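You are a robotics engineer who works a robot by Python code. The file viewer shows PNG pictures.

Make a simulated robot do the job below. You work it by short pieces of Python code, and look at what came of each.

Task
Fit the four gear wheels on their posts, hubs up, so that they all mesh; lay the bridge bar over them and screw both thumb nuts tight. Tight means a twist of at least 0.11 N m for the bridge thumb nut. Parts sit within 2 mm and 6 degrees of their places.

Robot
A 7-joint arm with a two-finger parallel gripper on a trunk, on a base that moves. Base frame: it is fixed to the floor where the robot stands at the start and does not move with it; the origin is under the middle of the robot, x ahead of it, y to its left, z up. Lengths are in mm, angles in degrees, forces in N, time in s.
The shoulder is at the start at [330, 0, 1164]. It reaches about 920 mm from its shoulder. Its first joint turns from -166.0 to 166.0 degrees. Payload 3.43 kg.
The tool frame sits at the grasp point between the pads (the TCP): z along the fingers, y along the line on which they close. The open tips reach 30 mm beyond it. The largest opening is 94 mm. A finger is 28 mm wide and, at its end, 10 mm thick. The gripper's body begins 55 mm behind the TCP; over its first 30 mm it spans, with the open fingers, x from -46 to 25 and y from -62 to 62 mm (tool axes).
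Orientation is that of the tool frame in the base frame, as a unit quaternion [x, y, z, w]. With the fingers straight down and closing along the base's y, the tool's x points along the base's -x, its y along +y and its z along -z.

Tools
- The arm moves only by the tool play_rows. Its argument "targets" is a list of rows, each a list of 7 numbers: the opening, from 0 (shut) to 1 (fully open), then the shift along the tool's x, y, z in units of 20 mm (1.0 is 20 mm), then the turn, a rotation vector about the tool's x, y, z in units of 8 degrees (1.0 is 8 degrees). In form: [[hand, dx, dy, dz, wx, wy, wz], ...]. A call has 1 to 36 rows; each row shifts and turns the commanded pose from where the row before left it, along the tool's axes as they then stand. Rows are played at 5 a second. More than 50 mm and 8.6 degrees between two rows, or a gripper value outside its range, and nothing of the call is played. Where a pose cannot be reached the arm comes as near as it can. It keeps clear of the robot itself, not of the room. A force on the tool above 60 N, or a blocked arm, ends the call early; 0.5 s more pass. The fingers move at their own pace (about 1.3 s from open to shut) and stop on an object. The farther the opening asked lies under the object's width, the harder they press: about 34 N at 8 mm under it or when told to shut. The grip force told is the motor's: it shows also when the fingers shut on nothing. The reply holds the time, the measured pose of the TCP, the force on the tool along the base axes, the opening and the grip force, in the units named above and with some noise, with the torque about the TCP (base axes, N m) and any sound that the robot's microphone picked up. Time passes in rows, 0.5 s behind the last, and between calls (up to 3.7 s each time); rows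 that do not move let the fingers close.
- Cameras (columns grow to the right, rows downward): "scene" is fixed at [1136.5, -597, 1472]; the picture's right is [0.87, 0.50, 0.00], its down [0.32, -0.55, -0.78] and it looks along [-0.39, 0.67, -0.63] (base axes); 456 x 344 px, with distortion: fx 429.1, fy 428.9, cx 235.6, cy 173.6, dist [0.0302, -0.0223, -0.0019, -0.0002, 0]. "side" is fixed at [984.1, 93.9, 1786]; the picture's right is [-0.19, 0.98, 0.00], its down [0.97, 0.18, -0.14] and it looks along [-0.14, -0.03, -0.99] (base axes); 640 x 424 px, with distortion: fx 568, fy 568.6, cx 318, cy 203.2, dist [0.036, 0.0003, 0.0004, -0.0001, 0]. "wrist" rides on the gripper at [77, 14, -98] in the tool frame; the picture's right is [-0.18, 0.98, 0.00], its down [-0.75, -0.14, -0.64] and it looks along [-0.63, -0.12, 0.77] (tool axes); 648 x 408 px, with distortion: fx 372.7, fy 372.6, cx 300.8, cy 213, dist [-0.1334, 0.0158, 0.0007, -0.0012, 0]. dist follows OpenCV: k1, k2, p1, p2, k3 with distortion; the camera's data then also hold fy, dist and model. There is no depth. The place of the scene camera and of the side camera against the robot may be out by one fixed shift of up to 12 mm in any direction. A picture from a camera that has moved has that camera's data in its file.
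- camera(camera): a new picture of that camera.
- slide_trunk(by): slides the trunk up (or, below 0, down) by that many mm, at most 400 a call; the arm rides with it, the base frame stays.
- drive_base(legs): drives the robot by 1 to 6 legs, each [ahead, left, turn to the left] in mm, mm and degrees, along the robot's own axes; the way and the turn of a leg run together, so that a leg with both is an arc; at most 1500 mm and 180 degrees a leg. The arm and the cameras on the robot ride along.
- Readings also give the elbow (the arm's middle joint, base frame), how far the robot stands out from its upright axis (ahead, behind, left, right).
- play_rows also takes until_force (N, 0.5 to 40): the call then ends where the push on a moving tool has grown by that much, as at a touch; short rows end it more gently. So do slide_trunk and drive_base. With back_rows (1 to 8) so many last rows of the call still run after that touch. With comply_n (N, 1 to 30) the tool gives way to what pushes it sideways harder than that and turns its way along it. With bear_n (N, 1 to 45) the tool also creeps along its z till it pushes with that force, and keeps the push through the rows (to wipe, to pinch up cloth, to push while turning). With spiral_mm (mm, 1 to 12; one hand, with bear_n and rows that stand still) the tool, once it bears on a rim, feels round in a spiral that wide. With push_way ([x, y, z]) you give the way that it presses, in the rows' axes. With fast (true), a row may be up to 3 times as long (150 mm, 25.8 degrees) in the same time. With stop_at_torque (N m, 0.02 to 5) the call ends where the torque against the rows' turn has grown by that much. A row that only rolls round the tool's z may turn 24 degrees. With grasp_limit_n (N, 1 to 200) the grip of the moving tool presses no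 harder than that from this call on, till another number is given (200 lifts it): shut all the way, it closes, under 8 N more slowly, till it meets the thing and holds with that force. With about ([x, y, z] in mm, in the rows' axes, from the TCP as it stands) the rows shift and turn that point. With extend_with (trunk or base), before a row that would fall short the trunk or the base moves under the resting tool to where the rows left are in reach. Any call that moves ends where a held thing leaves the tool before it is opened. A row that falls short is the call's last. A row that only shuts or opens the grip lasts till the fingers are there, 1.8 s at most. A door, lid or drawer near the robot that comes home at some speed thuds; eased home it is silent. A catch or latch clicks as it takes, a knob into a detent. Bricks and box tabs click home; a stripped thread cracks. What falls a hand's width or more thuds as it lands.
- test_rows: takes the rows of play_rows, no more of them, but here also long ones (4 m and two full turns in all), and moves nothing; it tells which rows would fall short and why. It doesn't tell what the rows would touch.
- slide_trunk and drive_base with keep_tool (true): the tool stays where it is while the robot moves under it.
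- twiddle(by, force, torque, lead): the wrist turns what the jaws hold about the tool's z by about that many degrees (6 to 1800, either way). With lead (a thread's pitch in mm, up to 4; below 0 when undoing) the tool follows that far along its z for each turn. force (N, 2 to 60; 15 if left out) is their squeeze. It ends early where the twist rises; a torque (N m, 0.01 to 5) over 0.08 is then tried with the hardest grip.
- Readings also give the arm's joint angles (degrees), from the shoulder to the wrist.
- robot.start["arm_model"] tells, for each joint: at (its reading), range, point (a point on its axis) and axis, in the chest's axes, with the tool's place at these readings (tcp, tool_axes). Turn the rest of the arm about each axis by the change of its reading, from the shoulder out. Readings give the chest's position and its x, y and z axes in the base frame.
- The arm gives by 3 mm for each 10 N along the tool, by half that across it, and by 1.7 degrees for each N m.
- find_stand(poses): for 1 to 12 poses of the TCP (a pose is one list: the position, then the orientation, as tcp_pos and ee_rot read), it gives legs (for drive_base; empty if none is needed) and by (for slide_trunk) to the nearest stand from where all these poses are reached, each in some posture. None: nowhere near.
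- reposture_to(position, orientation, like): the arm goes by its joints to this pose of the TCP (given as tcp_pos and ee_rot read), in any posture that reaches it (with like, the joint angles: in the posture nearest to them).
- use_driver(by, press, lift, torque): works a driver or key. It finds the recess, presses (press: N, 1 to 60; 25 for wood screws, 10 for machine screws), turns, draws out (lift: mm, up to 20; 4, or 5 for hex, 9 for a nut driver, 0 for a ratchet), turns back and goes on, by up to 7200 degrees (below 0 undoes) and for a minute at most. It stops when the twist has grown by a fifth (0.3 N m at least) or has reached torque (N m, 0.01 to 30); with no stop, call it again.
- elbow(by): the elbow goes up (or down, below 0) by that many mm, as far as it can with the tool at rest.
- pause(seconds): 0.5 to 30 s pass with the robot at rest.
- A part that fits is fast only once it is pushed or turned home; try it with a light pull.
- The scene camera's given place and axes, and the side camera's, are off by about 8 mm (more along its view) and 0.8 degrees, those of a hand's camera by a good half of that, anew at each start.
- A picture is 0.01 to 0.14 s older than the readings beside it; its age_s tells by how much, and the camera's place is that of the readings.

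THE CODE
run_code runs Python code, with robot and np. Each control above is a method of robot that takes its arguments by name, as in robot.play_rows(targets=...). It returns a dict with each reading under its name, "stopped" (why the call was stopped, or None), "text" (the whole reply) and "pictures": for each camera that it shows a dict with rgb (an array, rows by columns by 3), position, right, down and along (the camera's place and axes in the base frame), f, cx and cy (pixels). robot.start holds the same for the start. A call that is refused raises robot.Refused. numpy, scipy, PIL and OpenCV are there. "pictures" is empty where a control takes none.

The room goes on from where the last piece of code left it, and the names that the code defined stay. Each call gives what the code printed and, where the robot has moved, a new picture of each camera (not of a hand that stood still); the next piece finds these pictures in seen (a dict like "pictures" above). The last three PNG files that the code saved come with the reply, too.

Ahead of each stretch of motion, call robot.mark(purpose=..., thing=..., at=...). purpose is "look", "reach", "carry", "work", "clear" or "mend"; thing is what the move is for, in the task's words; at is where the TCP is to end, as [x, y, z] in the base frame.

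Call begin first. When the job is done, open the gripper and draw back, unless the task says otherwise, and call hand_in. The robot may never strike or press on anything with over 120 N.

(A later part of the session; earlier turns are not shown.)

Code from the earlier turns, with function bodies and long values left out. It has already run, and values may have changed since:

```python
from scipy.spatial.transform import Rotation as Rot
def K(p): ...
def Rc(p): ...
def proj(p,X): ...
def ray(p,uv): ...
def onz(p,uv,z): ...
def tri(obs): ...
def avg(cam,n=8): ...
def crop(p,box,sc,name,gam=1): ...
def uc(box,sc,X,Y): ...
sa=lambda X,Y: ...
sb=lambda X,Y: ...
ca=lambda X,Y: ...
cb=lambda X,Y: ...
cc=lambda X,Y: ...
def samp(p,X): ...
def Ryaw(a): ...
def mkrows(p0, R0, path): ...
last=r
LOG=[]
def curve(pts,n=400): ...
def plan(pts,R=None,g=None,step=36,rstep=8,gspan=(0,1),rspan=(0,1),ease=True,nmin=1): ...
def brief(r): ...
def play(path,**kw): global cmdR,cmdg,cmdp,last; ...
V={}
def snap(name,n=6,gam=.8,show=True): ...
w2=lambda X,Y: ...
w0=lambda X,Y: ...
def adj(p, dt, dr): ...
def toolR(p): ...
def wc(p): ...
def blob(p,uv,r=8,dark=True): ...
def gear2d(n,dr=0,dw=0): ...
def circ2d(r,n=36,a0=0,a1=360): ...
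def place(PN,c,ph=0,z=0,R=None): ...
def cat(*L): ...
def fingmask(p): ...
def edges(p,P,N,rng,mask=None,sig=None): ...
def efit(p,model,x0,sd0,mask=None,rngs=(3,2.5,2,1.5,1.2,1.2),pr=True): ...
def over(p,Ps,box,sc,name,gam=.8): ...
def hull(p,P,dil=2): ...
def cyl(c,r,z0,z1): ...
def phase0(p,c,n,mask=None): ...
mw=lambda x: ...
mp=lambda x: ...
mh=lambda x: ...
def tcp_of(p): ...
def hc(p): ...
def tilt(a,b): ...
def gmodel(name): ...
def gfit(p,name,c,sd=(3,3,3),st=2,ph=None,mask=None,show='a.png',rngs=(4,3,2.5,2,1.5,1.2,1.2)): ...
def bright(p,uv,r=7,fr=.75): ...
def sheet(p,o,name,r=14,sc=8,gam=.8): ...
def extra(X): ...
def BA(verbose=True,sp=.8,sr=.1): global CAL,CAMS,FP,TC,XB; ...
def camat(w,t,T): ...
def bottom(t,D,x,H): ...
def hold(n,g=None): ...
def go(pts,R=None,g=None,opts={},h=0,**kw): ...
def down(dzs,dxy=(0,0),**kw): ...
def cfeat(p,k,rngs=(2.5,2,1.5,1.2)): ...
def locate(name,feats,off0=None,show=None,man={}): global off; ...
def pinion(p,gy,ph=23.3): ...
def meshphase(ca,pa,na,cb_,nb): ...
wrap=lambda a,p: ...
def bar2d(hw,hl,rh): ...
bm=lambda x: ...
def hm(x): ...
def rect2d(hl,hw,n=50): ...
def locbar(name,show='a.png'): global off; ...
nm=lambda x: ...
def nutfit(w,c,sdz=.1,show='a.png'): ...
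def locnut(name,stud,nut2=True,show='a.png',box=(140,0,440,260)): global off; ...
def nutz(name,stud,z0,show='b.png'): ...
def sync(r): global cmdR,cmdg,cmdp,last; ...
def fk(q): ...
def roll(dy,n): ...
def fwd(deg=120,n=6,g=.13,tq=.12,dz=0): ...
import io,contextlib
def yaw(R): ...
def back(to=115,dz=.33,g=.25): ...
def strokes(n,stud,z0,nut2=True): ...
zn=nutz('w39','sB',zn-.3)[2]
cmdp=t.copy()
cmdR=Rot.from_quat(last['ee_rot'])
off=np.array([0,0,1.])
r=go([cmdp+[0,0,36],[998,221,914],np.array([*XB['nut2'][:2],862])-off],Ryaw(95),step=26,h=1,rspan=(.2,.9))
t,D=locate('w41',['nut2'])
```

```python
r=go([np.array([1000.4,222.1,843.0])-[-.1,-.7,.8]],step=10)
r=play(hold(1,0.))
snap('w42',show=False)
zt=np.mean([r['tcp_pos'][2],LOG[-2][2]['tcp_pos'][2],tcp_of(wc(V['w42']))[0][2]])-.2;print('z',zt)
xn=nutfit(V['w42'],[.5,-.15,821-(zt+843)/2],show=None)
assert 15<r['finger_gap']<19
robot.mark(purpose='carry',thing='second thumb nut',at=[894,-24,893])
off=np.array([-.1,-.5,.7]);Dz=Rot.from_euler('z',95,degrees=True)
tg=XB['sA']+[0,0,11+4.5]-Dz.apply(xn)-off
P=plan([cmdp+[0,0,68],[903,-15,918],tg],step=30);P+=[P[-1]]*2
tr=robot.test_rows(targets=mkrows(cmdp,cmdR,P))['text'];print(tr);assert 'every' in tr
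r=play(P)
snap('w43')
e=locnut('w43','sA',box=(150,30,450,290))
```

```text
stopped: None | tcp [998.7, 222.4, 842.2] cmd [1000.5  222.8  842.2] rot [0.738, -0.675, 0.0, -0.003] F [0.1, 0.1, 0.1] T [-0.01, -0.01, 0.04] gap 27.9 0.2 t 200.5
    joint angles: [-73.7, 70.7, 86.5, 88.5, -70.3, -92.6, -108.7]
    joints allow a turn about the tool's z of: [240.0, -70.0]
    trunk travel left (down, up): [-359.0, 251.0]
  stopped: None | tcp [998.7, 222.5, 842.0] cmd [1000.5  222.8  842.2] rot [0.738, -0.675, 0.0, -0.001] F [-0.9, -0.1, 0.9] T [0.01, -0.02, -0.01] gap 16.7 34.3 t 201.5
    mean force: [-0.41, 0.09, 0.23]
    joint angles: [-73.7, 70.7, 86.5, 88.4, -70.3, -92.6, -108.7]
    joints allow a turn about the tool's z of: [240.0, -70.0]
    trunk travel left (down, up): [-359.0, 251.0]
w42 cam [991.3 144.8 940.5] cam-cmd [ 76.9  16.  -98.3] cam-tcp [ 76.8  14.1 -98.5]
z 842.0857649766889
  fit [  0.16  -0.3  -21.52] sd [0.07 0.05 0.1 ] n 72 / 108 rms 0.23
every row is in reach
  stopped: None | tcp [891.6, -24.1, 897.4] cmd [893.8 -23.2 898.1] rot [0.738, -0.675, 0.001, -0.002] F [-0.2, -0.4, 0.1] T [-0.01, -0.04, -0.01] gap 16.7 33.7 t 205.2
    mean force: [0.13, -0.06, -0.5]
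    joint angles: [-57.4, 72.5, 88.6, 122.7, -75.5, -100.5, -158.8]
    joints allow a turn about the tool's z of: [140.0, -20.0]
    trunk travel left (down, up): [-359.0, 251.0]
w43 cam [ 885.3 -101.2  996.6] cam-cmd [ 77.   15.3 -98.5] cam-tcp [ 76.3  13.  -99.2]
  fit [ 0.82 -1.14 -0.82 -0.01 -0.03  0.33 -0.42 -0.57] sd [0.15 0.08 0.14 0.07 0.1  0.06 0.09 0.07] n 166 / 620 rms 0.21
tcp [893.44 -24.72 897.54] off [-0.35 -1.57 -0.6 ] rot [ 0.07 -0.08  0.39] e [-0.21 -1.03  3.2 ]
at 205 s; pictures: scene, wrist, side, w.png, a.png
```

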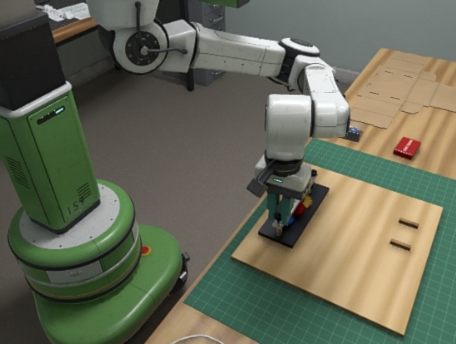

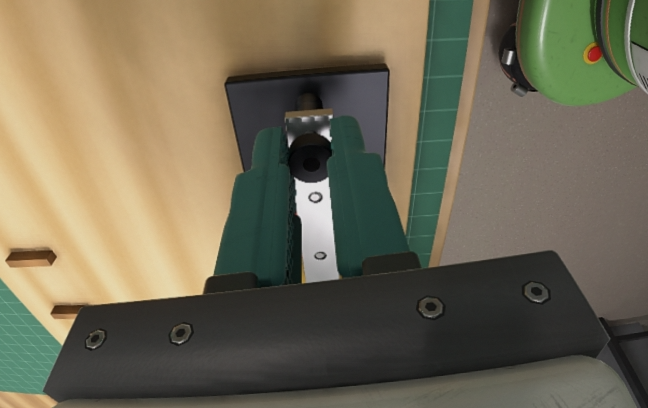

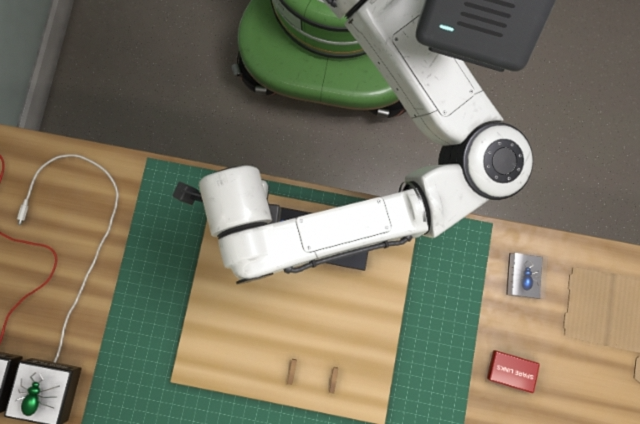

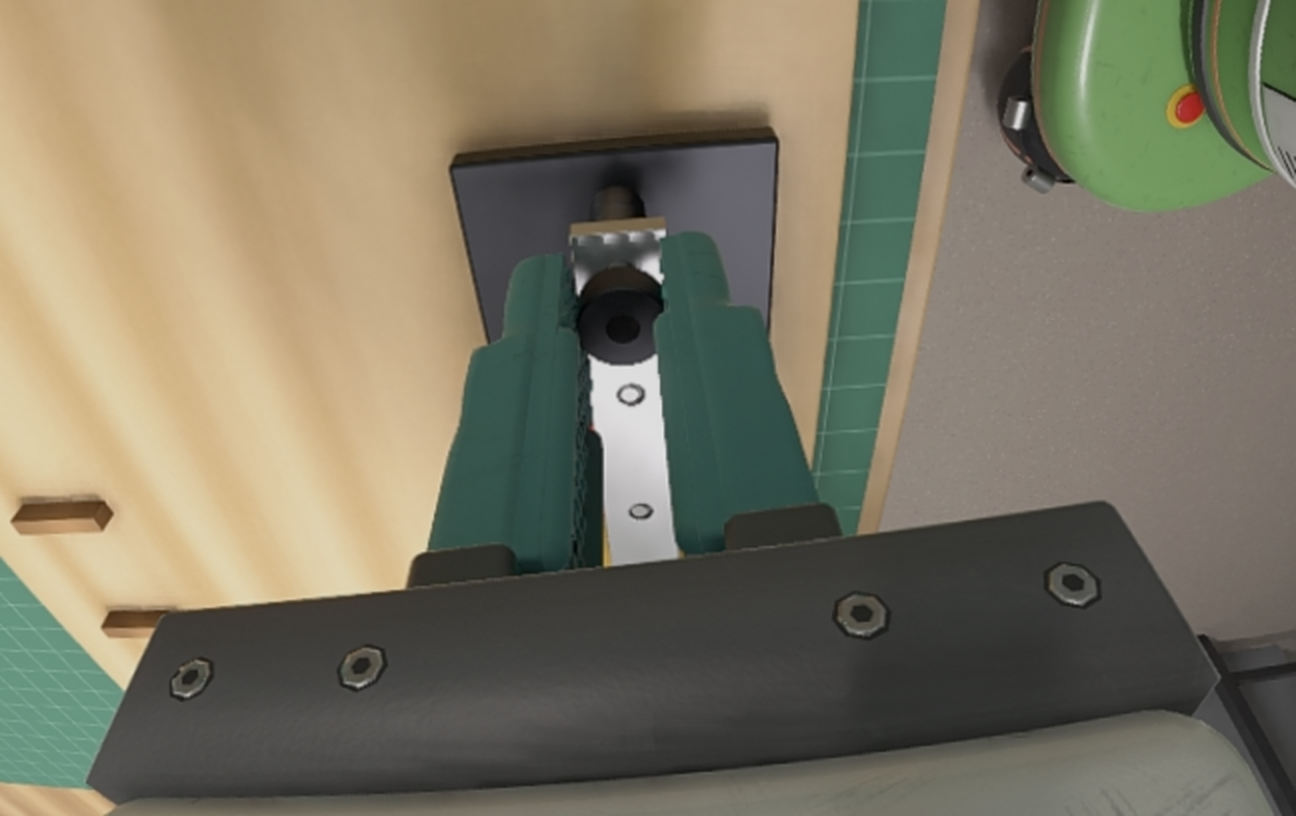

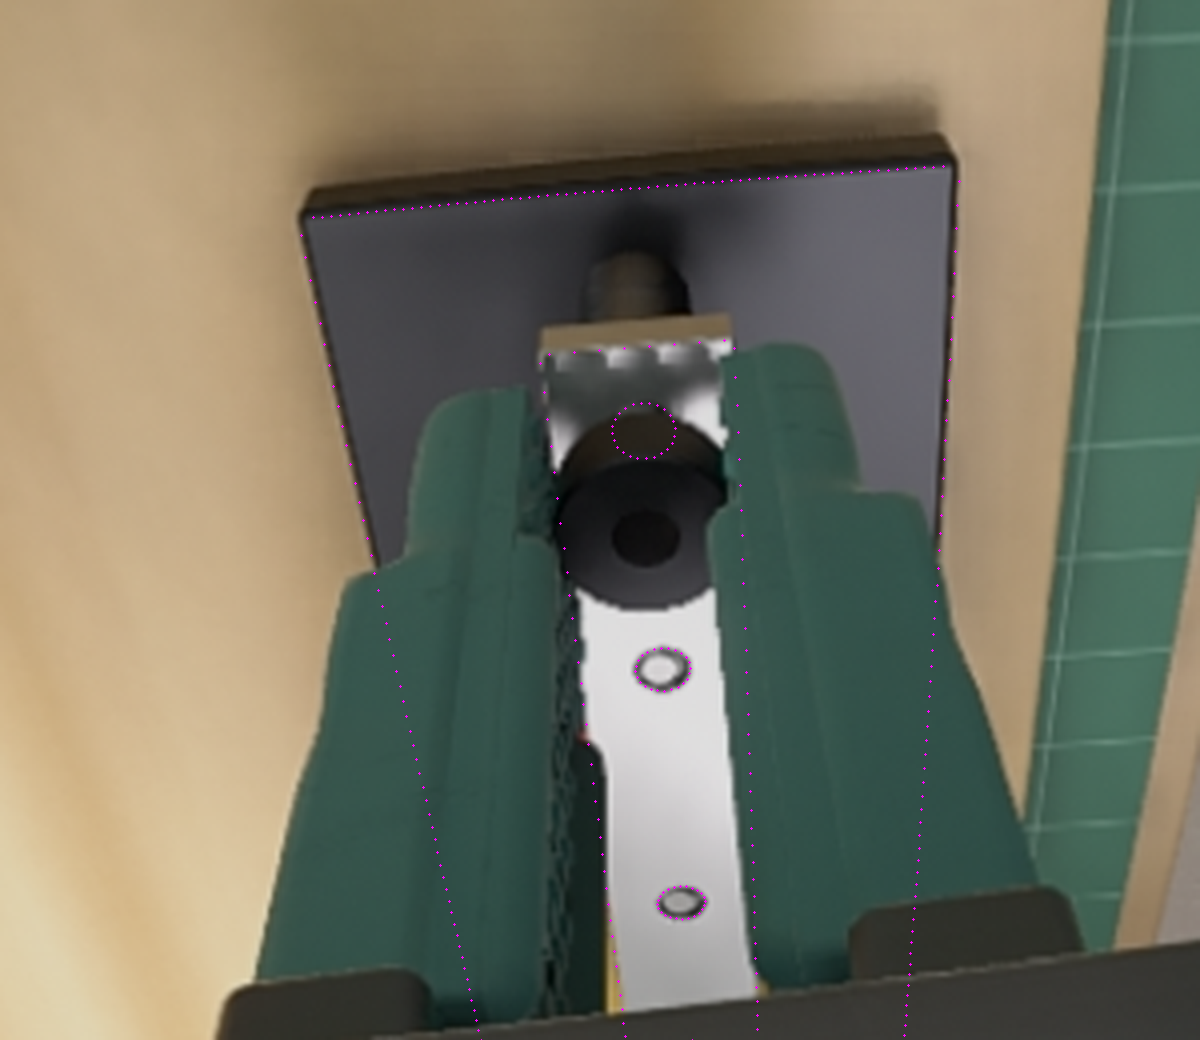

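```python
def pcorr(name):
    p=CAMS[name];d=[]
    for k in('p1','p2'):
        uv=bright(V[name],proj(p,XB[k]-[0,.4,0])[0],r=4,fr=.85);d.append(onz(p,uv,XB[k][2])[0]-XB[k])
    print('post app',np.round(d,2).tolist());return d[0]
e1=e-pcorr('w43');print(e1)
r=go([cmdp+[-e1[0]*.5,-e1[1]*.3,-2.3]],nmin=3)
snap('w44',show=False);e=locnut('w44','sA',nut2=False,show=None);e=e-pcorr('w44');print(e)
if np.linalg.norm(e[:2])<1.2:
    z_=cmdp[2]
    r=down([.4,.6,.6]+[.5]*9,dxy=-e[:2]*.85,until_force=3)
    snap('w45',show=False);off[2]=r['tcp_pos'][2]-cmdp[2];e=locnut('w45','sA',nut2=False,box=(150,30,450,290));print(e-pcorr('w45'));nutz('w45','sA',870.4)
```

```text
post app [[-0.02, -0.65, 0.0], [-0.07, -0.75, 0.0]]
[-0.18738975 -0.37613112  3.20024892]
  stopped: None | tcp [893.1, -23.5, 896.7] cmd [893.9 -23.  895.8] rot [0.738, -0.675, 0.0, -0.003] F [0.5, 0.8, -1.4] T [0.01, 0.02, -0.02] gap 16.7 34.2 t 205.9
    joint angles: [-57.4, 72.4, 88.8, 122.6, -75.3, -100.4, -158.6]
    joints allow a turn about the tool's z of: [130.0, -20.0]
    trunk travel left (down, up): [-359.0, 251.0]
w44 cam [ 884.7 -102.3  993.2] cam-cmd [ 78.2  16.1 -97.4] cam-tcp [ 77.8  15.2 -96.5]
  fit [ 0.67 -0.38  0.22 -0.01 -0.05  0.33 -0.41 -0.54] sd [0.17 0.08 0.14 0.07 0.11 0.06 0.09 0.07] n 166 / 560 rms 0.17
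tcp [893.64 -24.45 896.01] off [-0.25 -1.41  0.17] rot [ 0.07 -0.16  0.33] e [ 0.04 -0.75  1.67]
post app [[-0.1, -0.61, 0.0], [-0.12, -0.74, 0.0]]
[ 0.13697736 -0.14301213  1.67296821]
  stopped: stopped in row 9: the force on the tool changed by as much as was asked; the commanded pose now lies on the row's line, as far along as the tool got | tcp [893.7, -25.0, 891.5] cmd [893.8 -22.9 889.7] rot [0.738, -0.675, 0.0, -0.002] F [-0.3, 0.8, -0.2] T [0.03, 0.01, 0.01] gap 16.7 34.1 t 208.2
    joint angles: [-57.6, 72.0, 89.4, 122.3, -74.7, -100.1, -158.3]
    joints allow a turn about the tool's z of: [140.0, -20.0]
    trunk travel left (down, up): [-358.0, 252.0]
    stopped in row 9: the force on the tool changed by as much as was asked; the commanded pose now lies on the row's line, as far along as the tool got
w45 cam [ 886.4 -100.3  990. ] cam-cmd [  76.4   14.1 -100.3] cam-tcp [ 74.4  13.8 -98.5]
  fit [ 0.04 -0.16 -0.97 -0.01 -0.04  0.27 -0.51 -0.57] sd [0.15 0.07 0.13 0.07 0.1  0.06 0.09 0.07] n 164 / 560 rms 0.17
tcp [893.76 -23.93 890.81] off [-0.01 -1.02  1.07] rot [ 0.11 -0.13  0.27] e [ 0.14 -0.22 -3.53]
post app [[-0.09, -0.72, 0.0], [0.06, -0.95, 0.0]]
[ 0.23537424  0.50191018 -3.53152045]
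  fit [893.93 -23.45 869.63] sd [0.03 0.1  0.15] n 68 / 108 rms 0.16
at 208 s; pictures: scene, wrist, side, a.png, b.png
```

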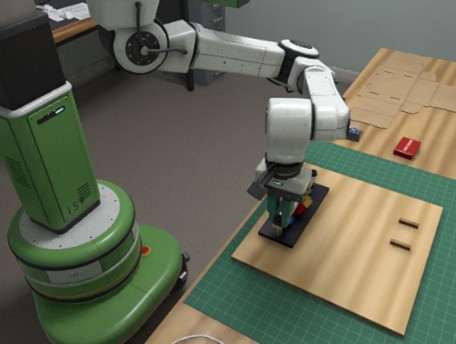

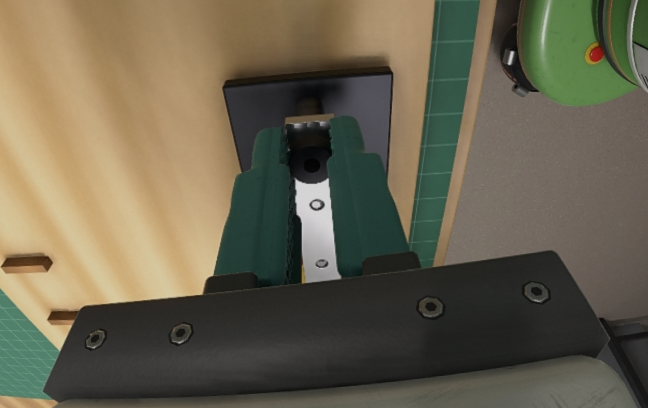

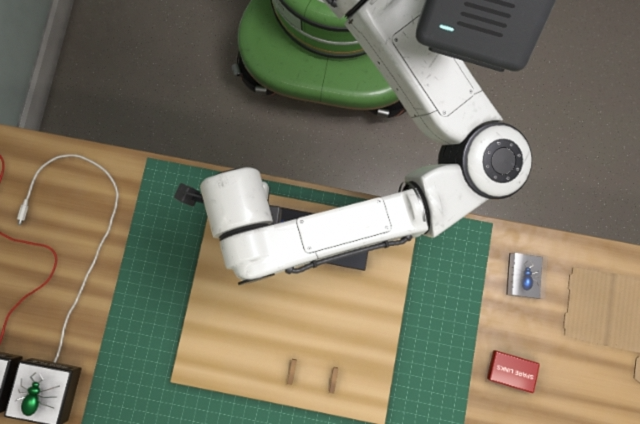

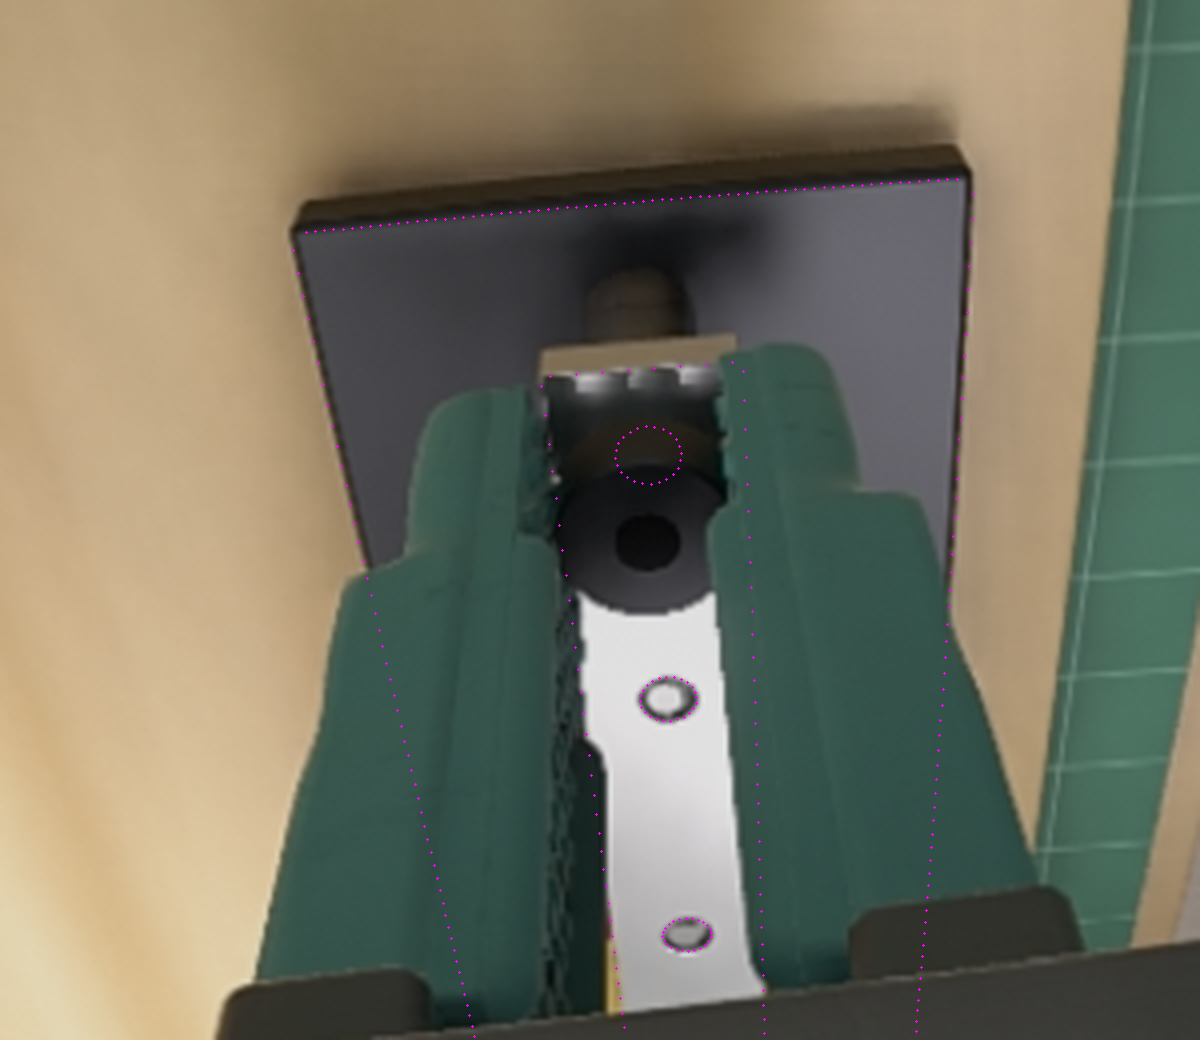

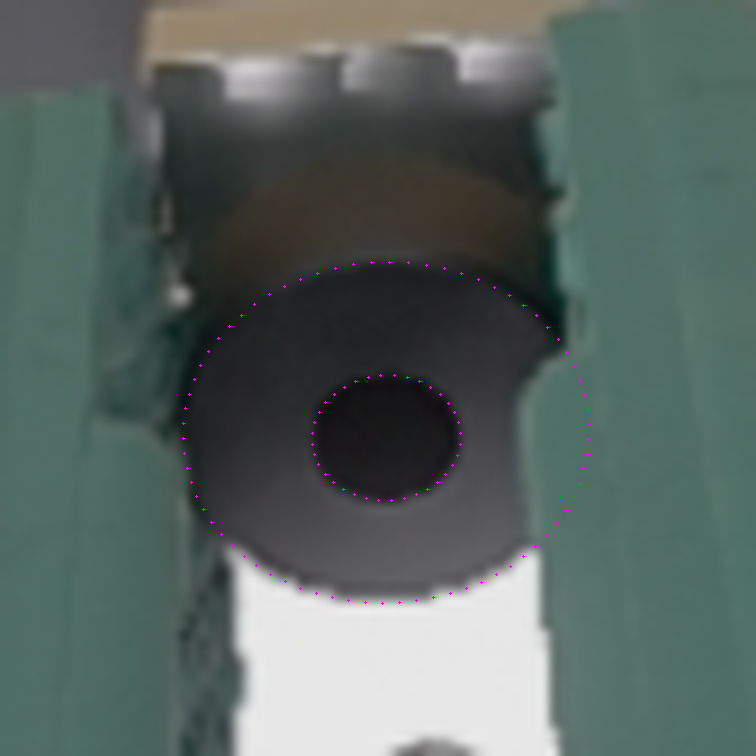

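```python
cmdp[2]=890.8;off=np.array([0,-.7,0.])
robot.mark(purpose='work',thing='second thumb nut',at=[894,-23.5,886])
p_=cmdp-[0,0,.5]
r=play([(p_,Ryaw(88),0.)]+[(p_,Ryaw(88-i*20.5),0.) for i in range(1,7)],stop_at_torque=.12)
assert not r['stopped']
def strokes(n,stud,z0,top=103,deg=138):
    for i in range(n):
        with contextlib.redirect_stdout(io.StringIO()):
            rb=back(to=top,dz=deg/360)
            nm_='s%d'%len(V);snap(nm_,n=3,show=False);e=locnut(nm_,stud,nut2=False,show=None);d=pcorr(nm_)
            CAMS[nm_]['position']=CAMS[nm_]['position']-d
            xx=nutz(nm_,stud,z0-.3,'b.png');z0=xx[2];tz=tcp_of(CAMS[nm_])[0]
            if rb['stopped']:break
            r=fwd(deg=deg,n=7)
        print(i,'nut',xx.round(2),'tcp',tz.round(1),'|',r['stopped'],r['force'],r['wrist_torque'],r['finger_gap'],round(yaw(Rot.from_quat(r['ee_rot'])),1),r['joint angles'],r['time_s'],[l for l in r['text'].split('\n') if 'sound' in l or 'heard' in l or 'allow' in l])
        if r['stopped']:break
    if rb['stopped']:print('back stopped',rb['text'])
    return z0
zn=strokes(4,'sA',870.4)
```

```text
stopped: None | tcp [894.0, -23.9, 892.0] cmd [893.8 -22.9 890.3] rot [0.303, 0.953, 0.0, 0.002] F [2.5, -2.3, -2.6] T [-0.17, -0.08, 0.05] gap 16.7 34.1 t 210.1
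    joint angles: [-56.5, 83.1, 96.7, 121.9, -80.5, -87.8, -30.7]
    joints allow a turn about the tool's z of: [10.0, -150.0]
    trunk travel left (down, up): [-358.0, 252.0]
0 nut [894.17 -23.52 870.32] tcp [894.2 -23.5 890.3] | None [1.1, -2.9, 0.3] [-0.05, -0.02, 0.06] 17.2 -35.0 [-56.4, 83.2, 96.9, 122.0, -80.4, -87.8, -31.2] 215.1 ["joints allow a turn about the tool's z of: [10.0, -150.0]"]
1 nut [894.03 -23.45 869.86] tcp [894.3 -23.5 891.3] | None [1.2, -2.6, -1.7] [-0.07, -0.05, 0.05] 17.1 -34.7 [-56.5, 83.5, 96.9, 122.0, -80.8, -87.4, -31.3] 220.9 ["joints allow a turn about the tool's z of: [10.0, -150.0]"]
2 nut [894.07 -23.47 869.56] tcp [893.8 -24.1 890.5] | None [-0.7, -0.6, -0.8] [0.02, -0.05, 0.01] 17.3 -34.6 [-56.5, 83.2, 97.2, 122.0, -80.4, -87.4, -31.4] 226.4 ["joints allow a turn about the tool's z of: [0.0, -150.0]"]
3 nut [894.1  -23.48 869.12] tcp [894.  -24.2 890.1] | None [-1.0, 0.2, 1.1] [0.01, 0.01, -0.01] 17.3 -34.7 [-56.3, 83.3, 97.4, 121.8, -80.4, -87.4, -31.3] 231.1 ["joints allow a turn about the tool's z of: [0.0, -150.0]"]
at 231 s; pictures: scene, wrist, side, b.png
```

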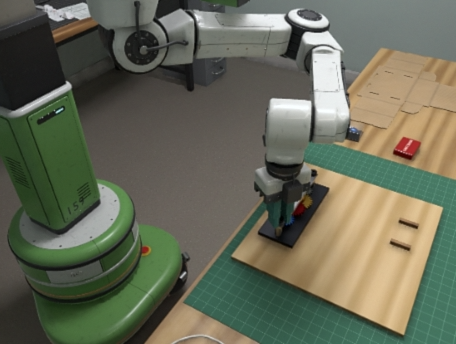

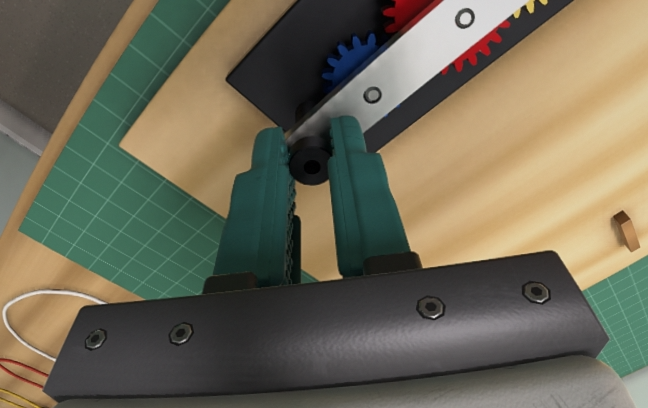

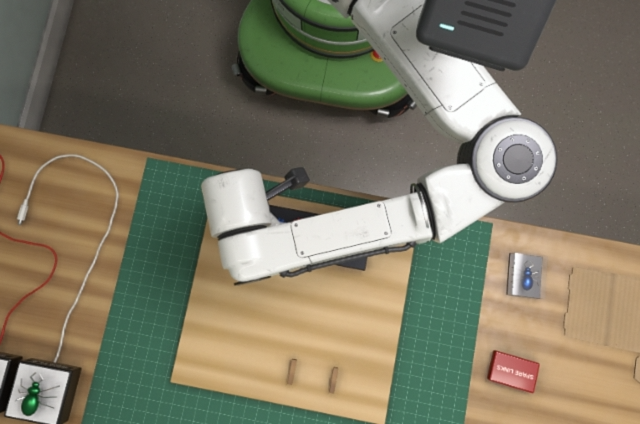

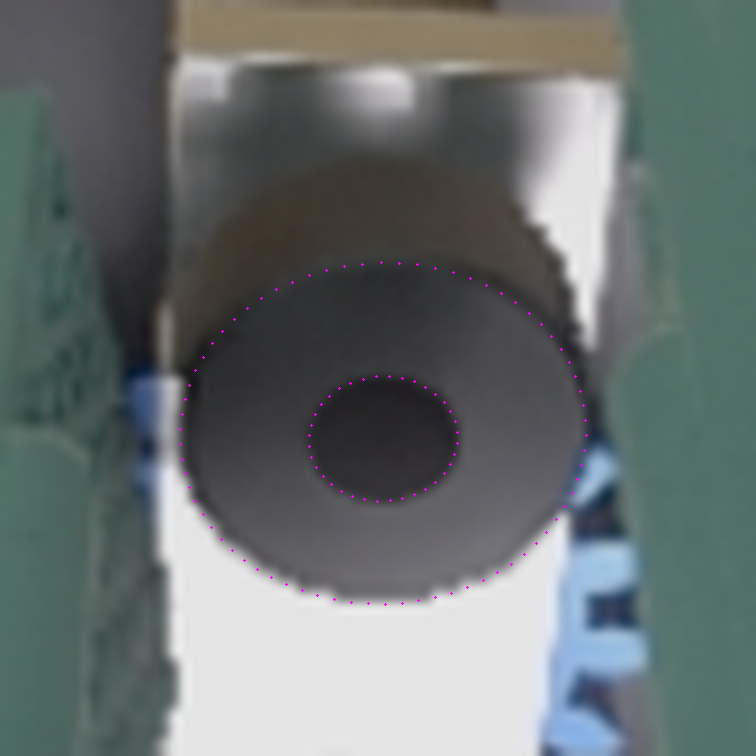

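```python
zn=strokes(8,'sA',zn)
r=back(to=80,dz=.2)
snap('w46');e=locnut('w46','sA',nut2=False,show=None);print(tcp_of(CAMS['w46'])[0])
```

```text
0 nut [893.99 -23.48 868.65] tcp [893.9 -24.1 889.5] | None [0.0, -0.5, 1.4] [-0.01, 0.0, 0.04] 17.2 -34.6 [-56.4, 83.9, 97.5, 121.9, -80.9, -86.7, -31.5] 235.8 ["joints allow a turn about the tool's z of: [0.0, -150.0]"]
1 nut [894.08 -23.47 868.36] tcp [893.9 -23.6 889.5] | None [-0.3, -0.6, 0.4] [0.06, -0.02, 0.02] 17.2 -34.7 [-56.4, 83.3, 97.3, 121.8, -80.4, -87.3, -31.2] 240.8 ["joints allow a turn about the tool's z of: [0.0, -150.0]"]
2 nut [894.03 -23.45 867.92] tcp [894.3 -23.5 889.1] | None [3.3, -2.6, 1.1] [-0.02, -0.05, -0.02] 17.0 -34.8 [-56.4, 83.6, 97.9, 121.8, -80.3, -86.5, -31.2] 245.8 ["joints allow a turn about the tool's z of: [0.0, -150.0]"]
3 nut [894.02 -23.45 867.5 ] tcp [893.7 -24.1 888.1] | None [-0.3, -1.4, 0.4] [0.03, 0.03, 0.0] 17.0 -34.4 [-56.3, 83.3, 97.8, 121.8, -80.1, -87.0, -31.7] 250.9 ["joints allow a turn about the tool's z of: [0.0, -150.0]"]
4 nut [894.1  -23.47 867.16] tcp [894.3 -23.6 887.7] | None [1.0, -3.0, -0.4] [-0.11, -0.05, 0.03] 17.0 -34.7 [-56.3, 83.2, 97.8, 121.8, -80.0, -87.0, -31.5] 256.0 ["joints allow a turn about the tool's z of: [0.0, -150.0]"]
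5 nut [894.06 -23.52 866.7 ] tcp [894.4 -23.8 887.7] | None [-1.6, -0.1, -0.8] [0.01, 0.0, 0.0] 16.9 -34.6 [-56.4, 83.5, 98.1, 121.8, -80.1, -86.5, -31.6] 261.1 ["joints allow a turn about the tool's z of: [0.0, -150.0]"]
6 nut [894.05 -23.55 866.51] tcp [893.8 -24.2 887.1] | None [0.0, -0.9, -0.1] [0.02, 0.0, 0.06] 17.0 -34.4 [-56.2, 84.3, 98.5, 121.7, -80.7, -85.6, -31.7] 266.1 ["joints allow a turn about the tool's z of: [0.0, -150.0]"]
7 nut [894.06 -23.52 865.98] tcp [894.1 -22.9 886.4] | None [0.7, -0.8, 1.4] [-0.13, -0.04, -0.01] 17.0 -34.6 [-56.1, 84.4, 98.4, 121.8, -80.5, -85.9, -31.9] 270.8 ["joints allow a turn about the tool's z of: [0.0, -150.0]"]
  stopped: None | tcp [893.1, -24.4, 887.1] cmd [893.8 -22.9 885.5] rot [-0.649, 0.761, 0.001, 0.003] F [0.8, -0.3, 0.9] T [0.01, 0.01, 0.0] gap 24.0 0.1 t 273.1
    joint angles: [-57.6, 74.2, 92.1, 122.1, -75.1, -96.8, -144.7]
    joints allow a turn about the tool's z of: [110.0, -30.0]
    trunk travel left (down, up): [-361.0, 249.0]
w46 cam [866.4 -97.9 984.3] cam-cmd [ 78.6  13.9 -98.8] cam-tcp [ 77.   13.5 -97.2]
  fit [ 0.34 -0.03 -0.66 -0.05 -0.55  0.66 -0.55 -0.53] sd [0.25 0.1  0.15 0.09 0.19 0.04 0.15 0.09] n 175 / 560 rms 0.23
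tcp [893.58 -23.87 885.98] off [-0.19 -0.95  0.48] rot [ 0.06 -0.6   1.1 ] e [ 0.27 -0.26 -8.36]
[893.58328241 -23.86955817 885.97936771]
at 273 s; pictures: scene, wrist, side, b.png, w.png
```

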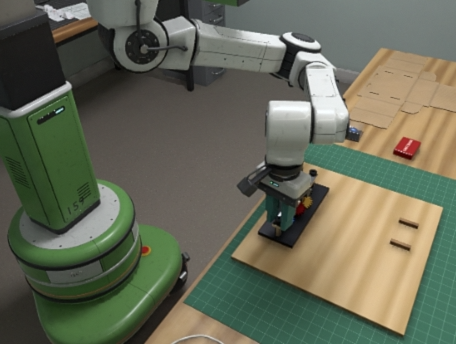

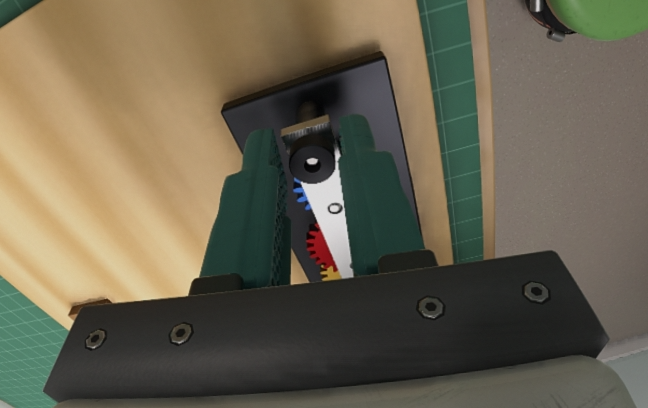

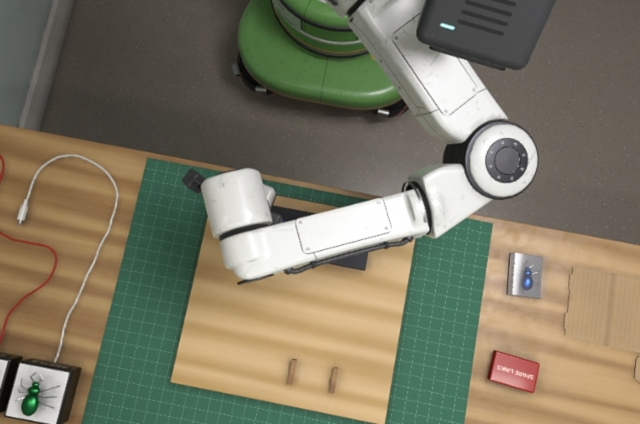

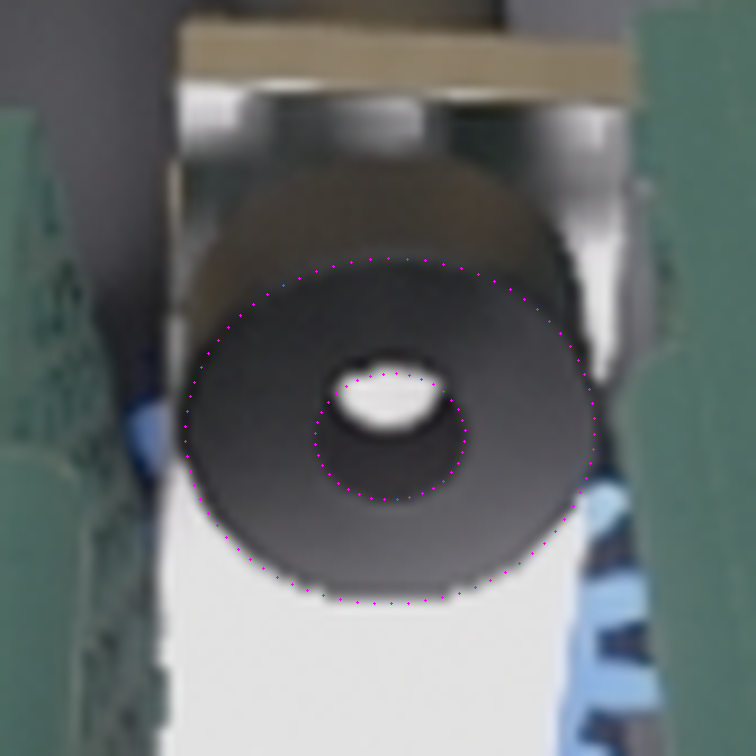

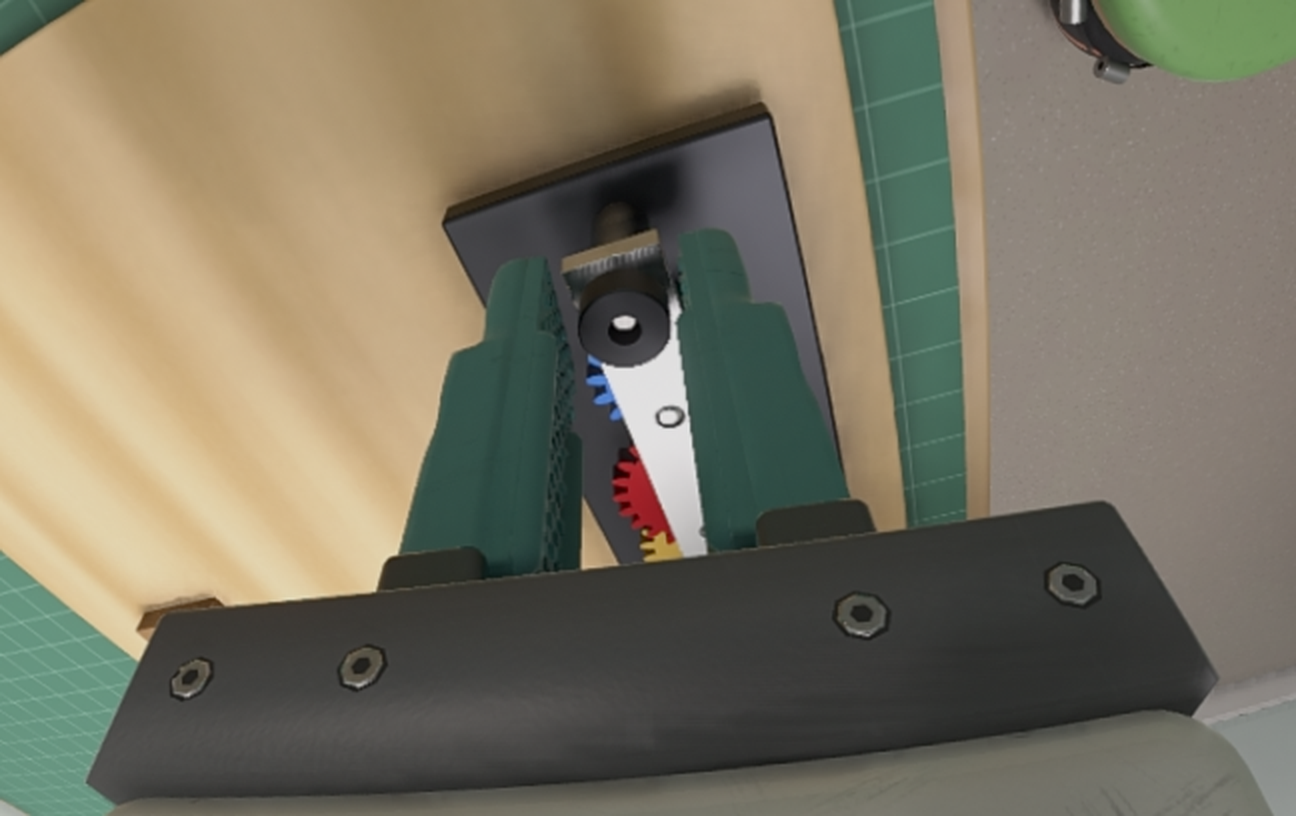

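```python
r=robot.twiddle(by=360,force=18,torque=.18,lead=1.0);sync(r)
print('yaw',np.degrees((cmdR*Ryaw(0).inv()).as_rotvec()))
snap('w47');off=np.zeros(3)
e=locnut('w47','sA',nut2=False,show=None)
try:
    d=pcorr('w47');CAMS['w47']['position']=CAMS['w47']['position']-d
except Exception as ex: print(ex)
nutz('w47','sA',865.3)
```

```text
stopped: None | tcp [893.1, -23.8, 886.2] cmd [893.1 -23.8 886.2] rot [-0.179, 0.984, -0.001, 0.005] F [0.4, 0.2, -0.1] T [0.02, 0.0, 0.01] gap 28.1 0.1 t 304.1
    mean force: [1.11, 1.02, -1.07]
    joint angles: [-58.3, 61.3, 83.5, 122.9, -67.7, -109.7, -79.4]
    trunk travel left (down, up): [-361.0, 249.0]
    fingers rolled: 360.0
    strokes: 7
yaw [-0.1151942  -0.57597099 20.61976137]
w47 cam [814.8 -36.2 985.6] cam-cmd [  76.7   15.6 -100.2] cam-tcp [  76.7   15.6 -100.2]
  fit [ 0.66 -0.16 -1.11  0.06  0.03  0.28  0.21  0.09] sd [0.06 0.05 0.13 0.04 0.06 0.02 0.06 0.07] n 374 / 560 rms 0.21
tcp [893.65 -23.49 885.81] off [ 0.55  0.31 -0.39] rot [0.04 0.04 0.23] e [ 0.24 -0.23 -8.53]
post app [[0.0, -0.4, 0.0], [0.29, 0.04, 0.0]]
  fit [893.84 -23.02 865.98] sd [0.16 0.05 0.24] n 104 / 108 rms 0.39
at 304 s; pictures: scene, wrist, side, w.png, b.png
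```

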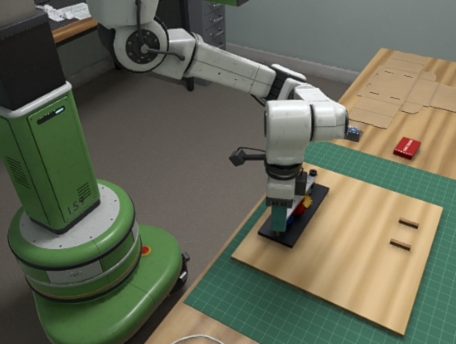

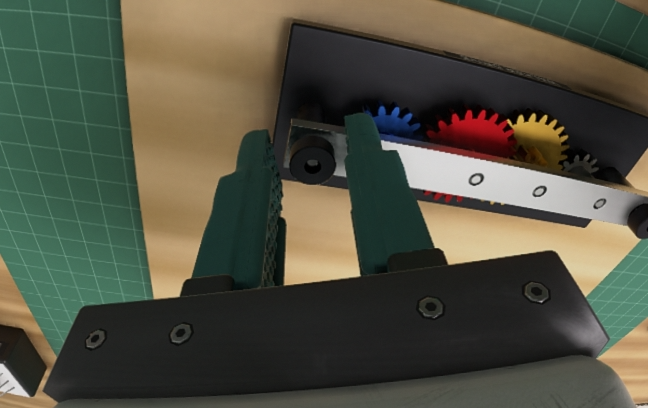

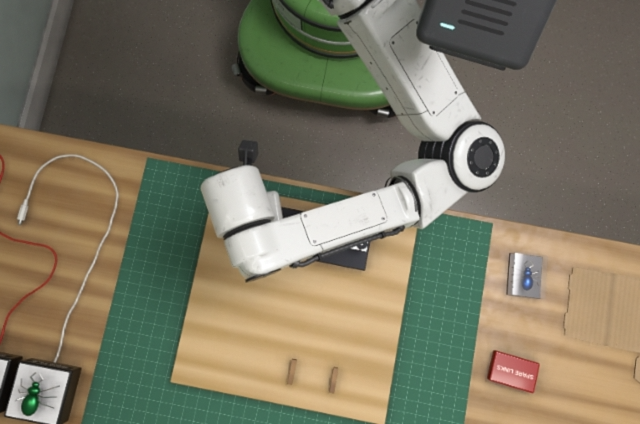

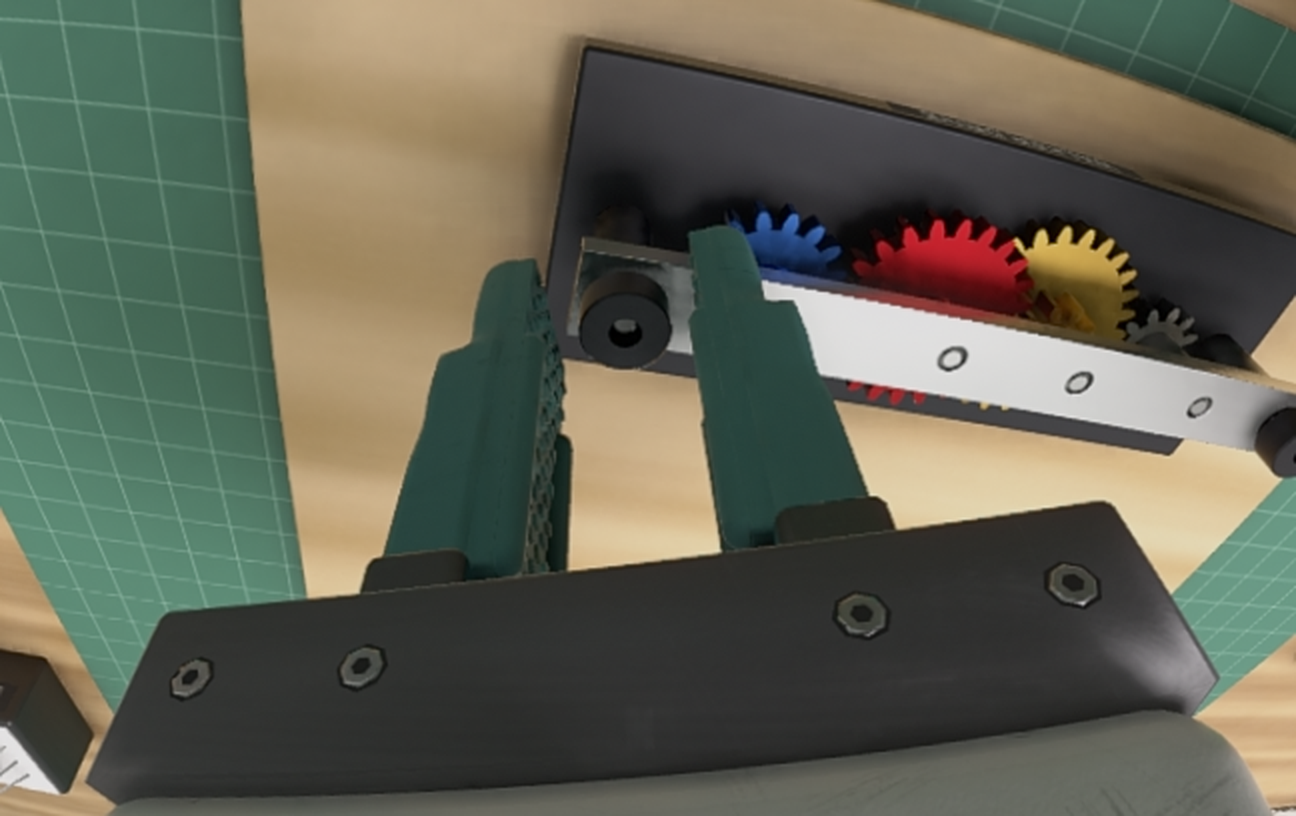

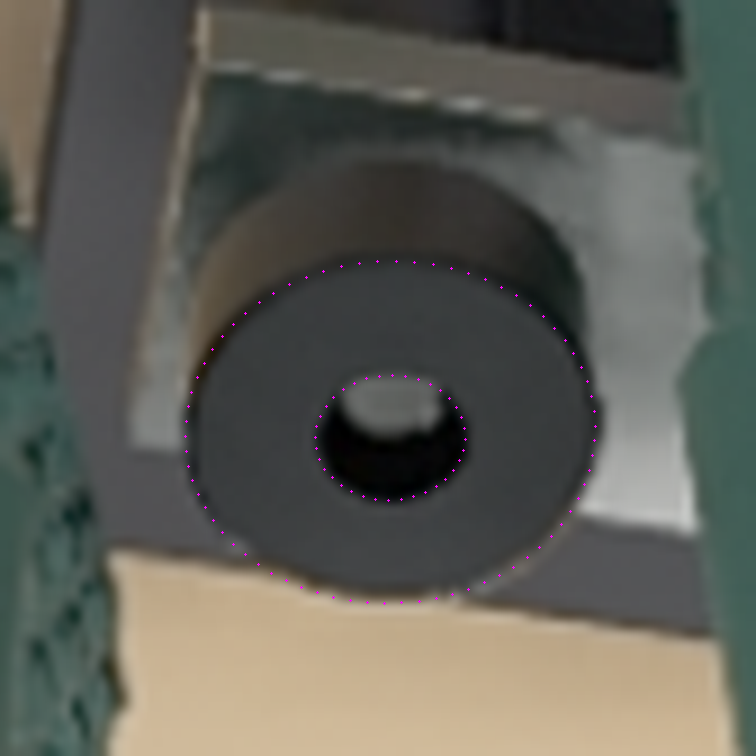

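```python
t,T=tcp_of(CAMS['w47']);cmdp=np.array([893.65,-23.4,885.8]);cmdR=Rot.from_quat(last['ee_rot']);cmdg=.3
p_=np.array([893.9,-23.2,886.2])
P=[(p_,Ryaw(22),.25),(p_,Ryaw(22),0.)]+[(p_,Ryaw(22-3*i),0.) for i in range(1,15)]
r=play(P,stop_at_torque=.17,grasp_limit_n=200);print(yaw(Rot.from_quat(r['ee_rot'])))
```

```text
stopped: None | tcp [893.1, -24.3, 888.1] cmd [893.9 -23.2 886.2] rot [0.171, 0.985, 0.0, -0.002] F [1.9, 1.1, -0.9] T [0.03, -0.06, 0.1] gap 16.7 34.6 t 307.8
    joint angles: [-57.3, 76.1, 93.4, 121.7, -76.5, -94.5, -44.5]
    joints allow a turn about the tool's z of: [90.0, -130.0]
    trunk travel left (down, up): [-361.0, 249.0]
-19.697218385358667
at 308 s; pictures: scene, wrist, side
```

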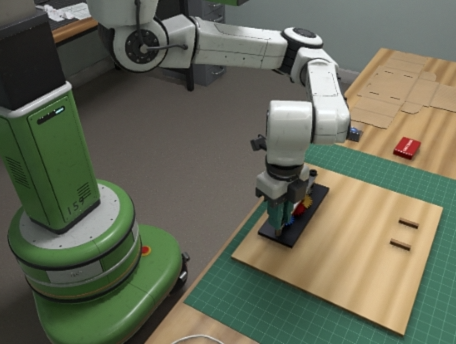

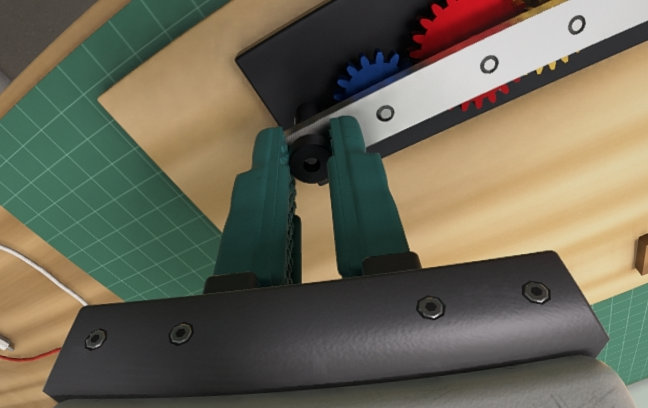

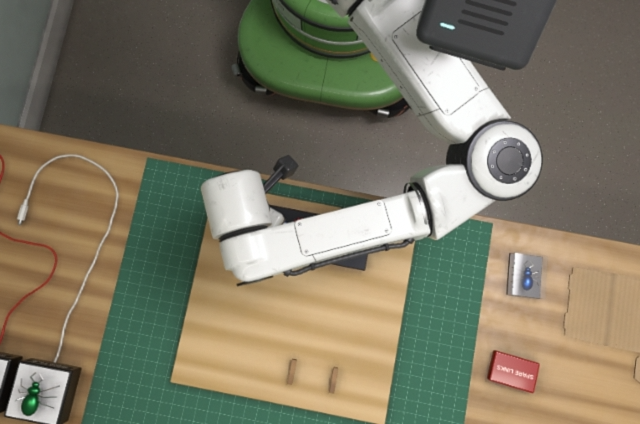

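```python
def tq(n=5):
    global last
    L=[]
    for i in range(n):
        r=robot.pause(seconds=.5);L.append(r['wrist_torque']);last=r
    print('Tz',[l[2] for l in L],'mean',np.mean(L,0).round(3),r['force'],r['finger_gap'],r['gripper_force'],r['time_s']);return np.mean(L,0)[2]
tq(5)
snap('w48',n=10,show=False);off=np.array([0,-.3,1.]);e=locnut('w48','sA',nut2=False,show=None);d=pcorr('w48');CAMS['w48']['position']=CAMS['w48']['position']-d;nutz('w48','sA',865.3)
```

```text
Tz [-0.02, 0.09, 0.01, -0.05, -0.05] mean [ 0.028 -0.036 -0.004] [2.0, 2.3, 0.1] 16.7 34.2 310.3
w48 cam [825.9  15.8 985.8] cam-cmd [ 77.2  13.4 -99.6] cam-tcp [ 76.8  14.8 -97.7]
  fit [ 0.84  0.63 -1.16  0.1  -0.02  0.28  0.08 -0.01] sd [0.09 0.13 0.13 0.09 0.08 0.05 0.07 0.09] n 235 / 560 rms 0.22
tcp [894.19 -23.18 886.44] off [0.29 0.02 0.24] rot [0.16 0.06 0.25] e [ 0.23  0.04 -7.9 ]
post app [[0.12, -0.16, 0.0], [0.15, -0.23, 0.0]]
  fit [894.02 -23.1  865.52] sd [0.11 0.07 0.19] n 56 / 108 rms 0.28
at 310 s; pictures: scene, wrist, side, b.png
```

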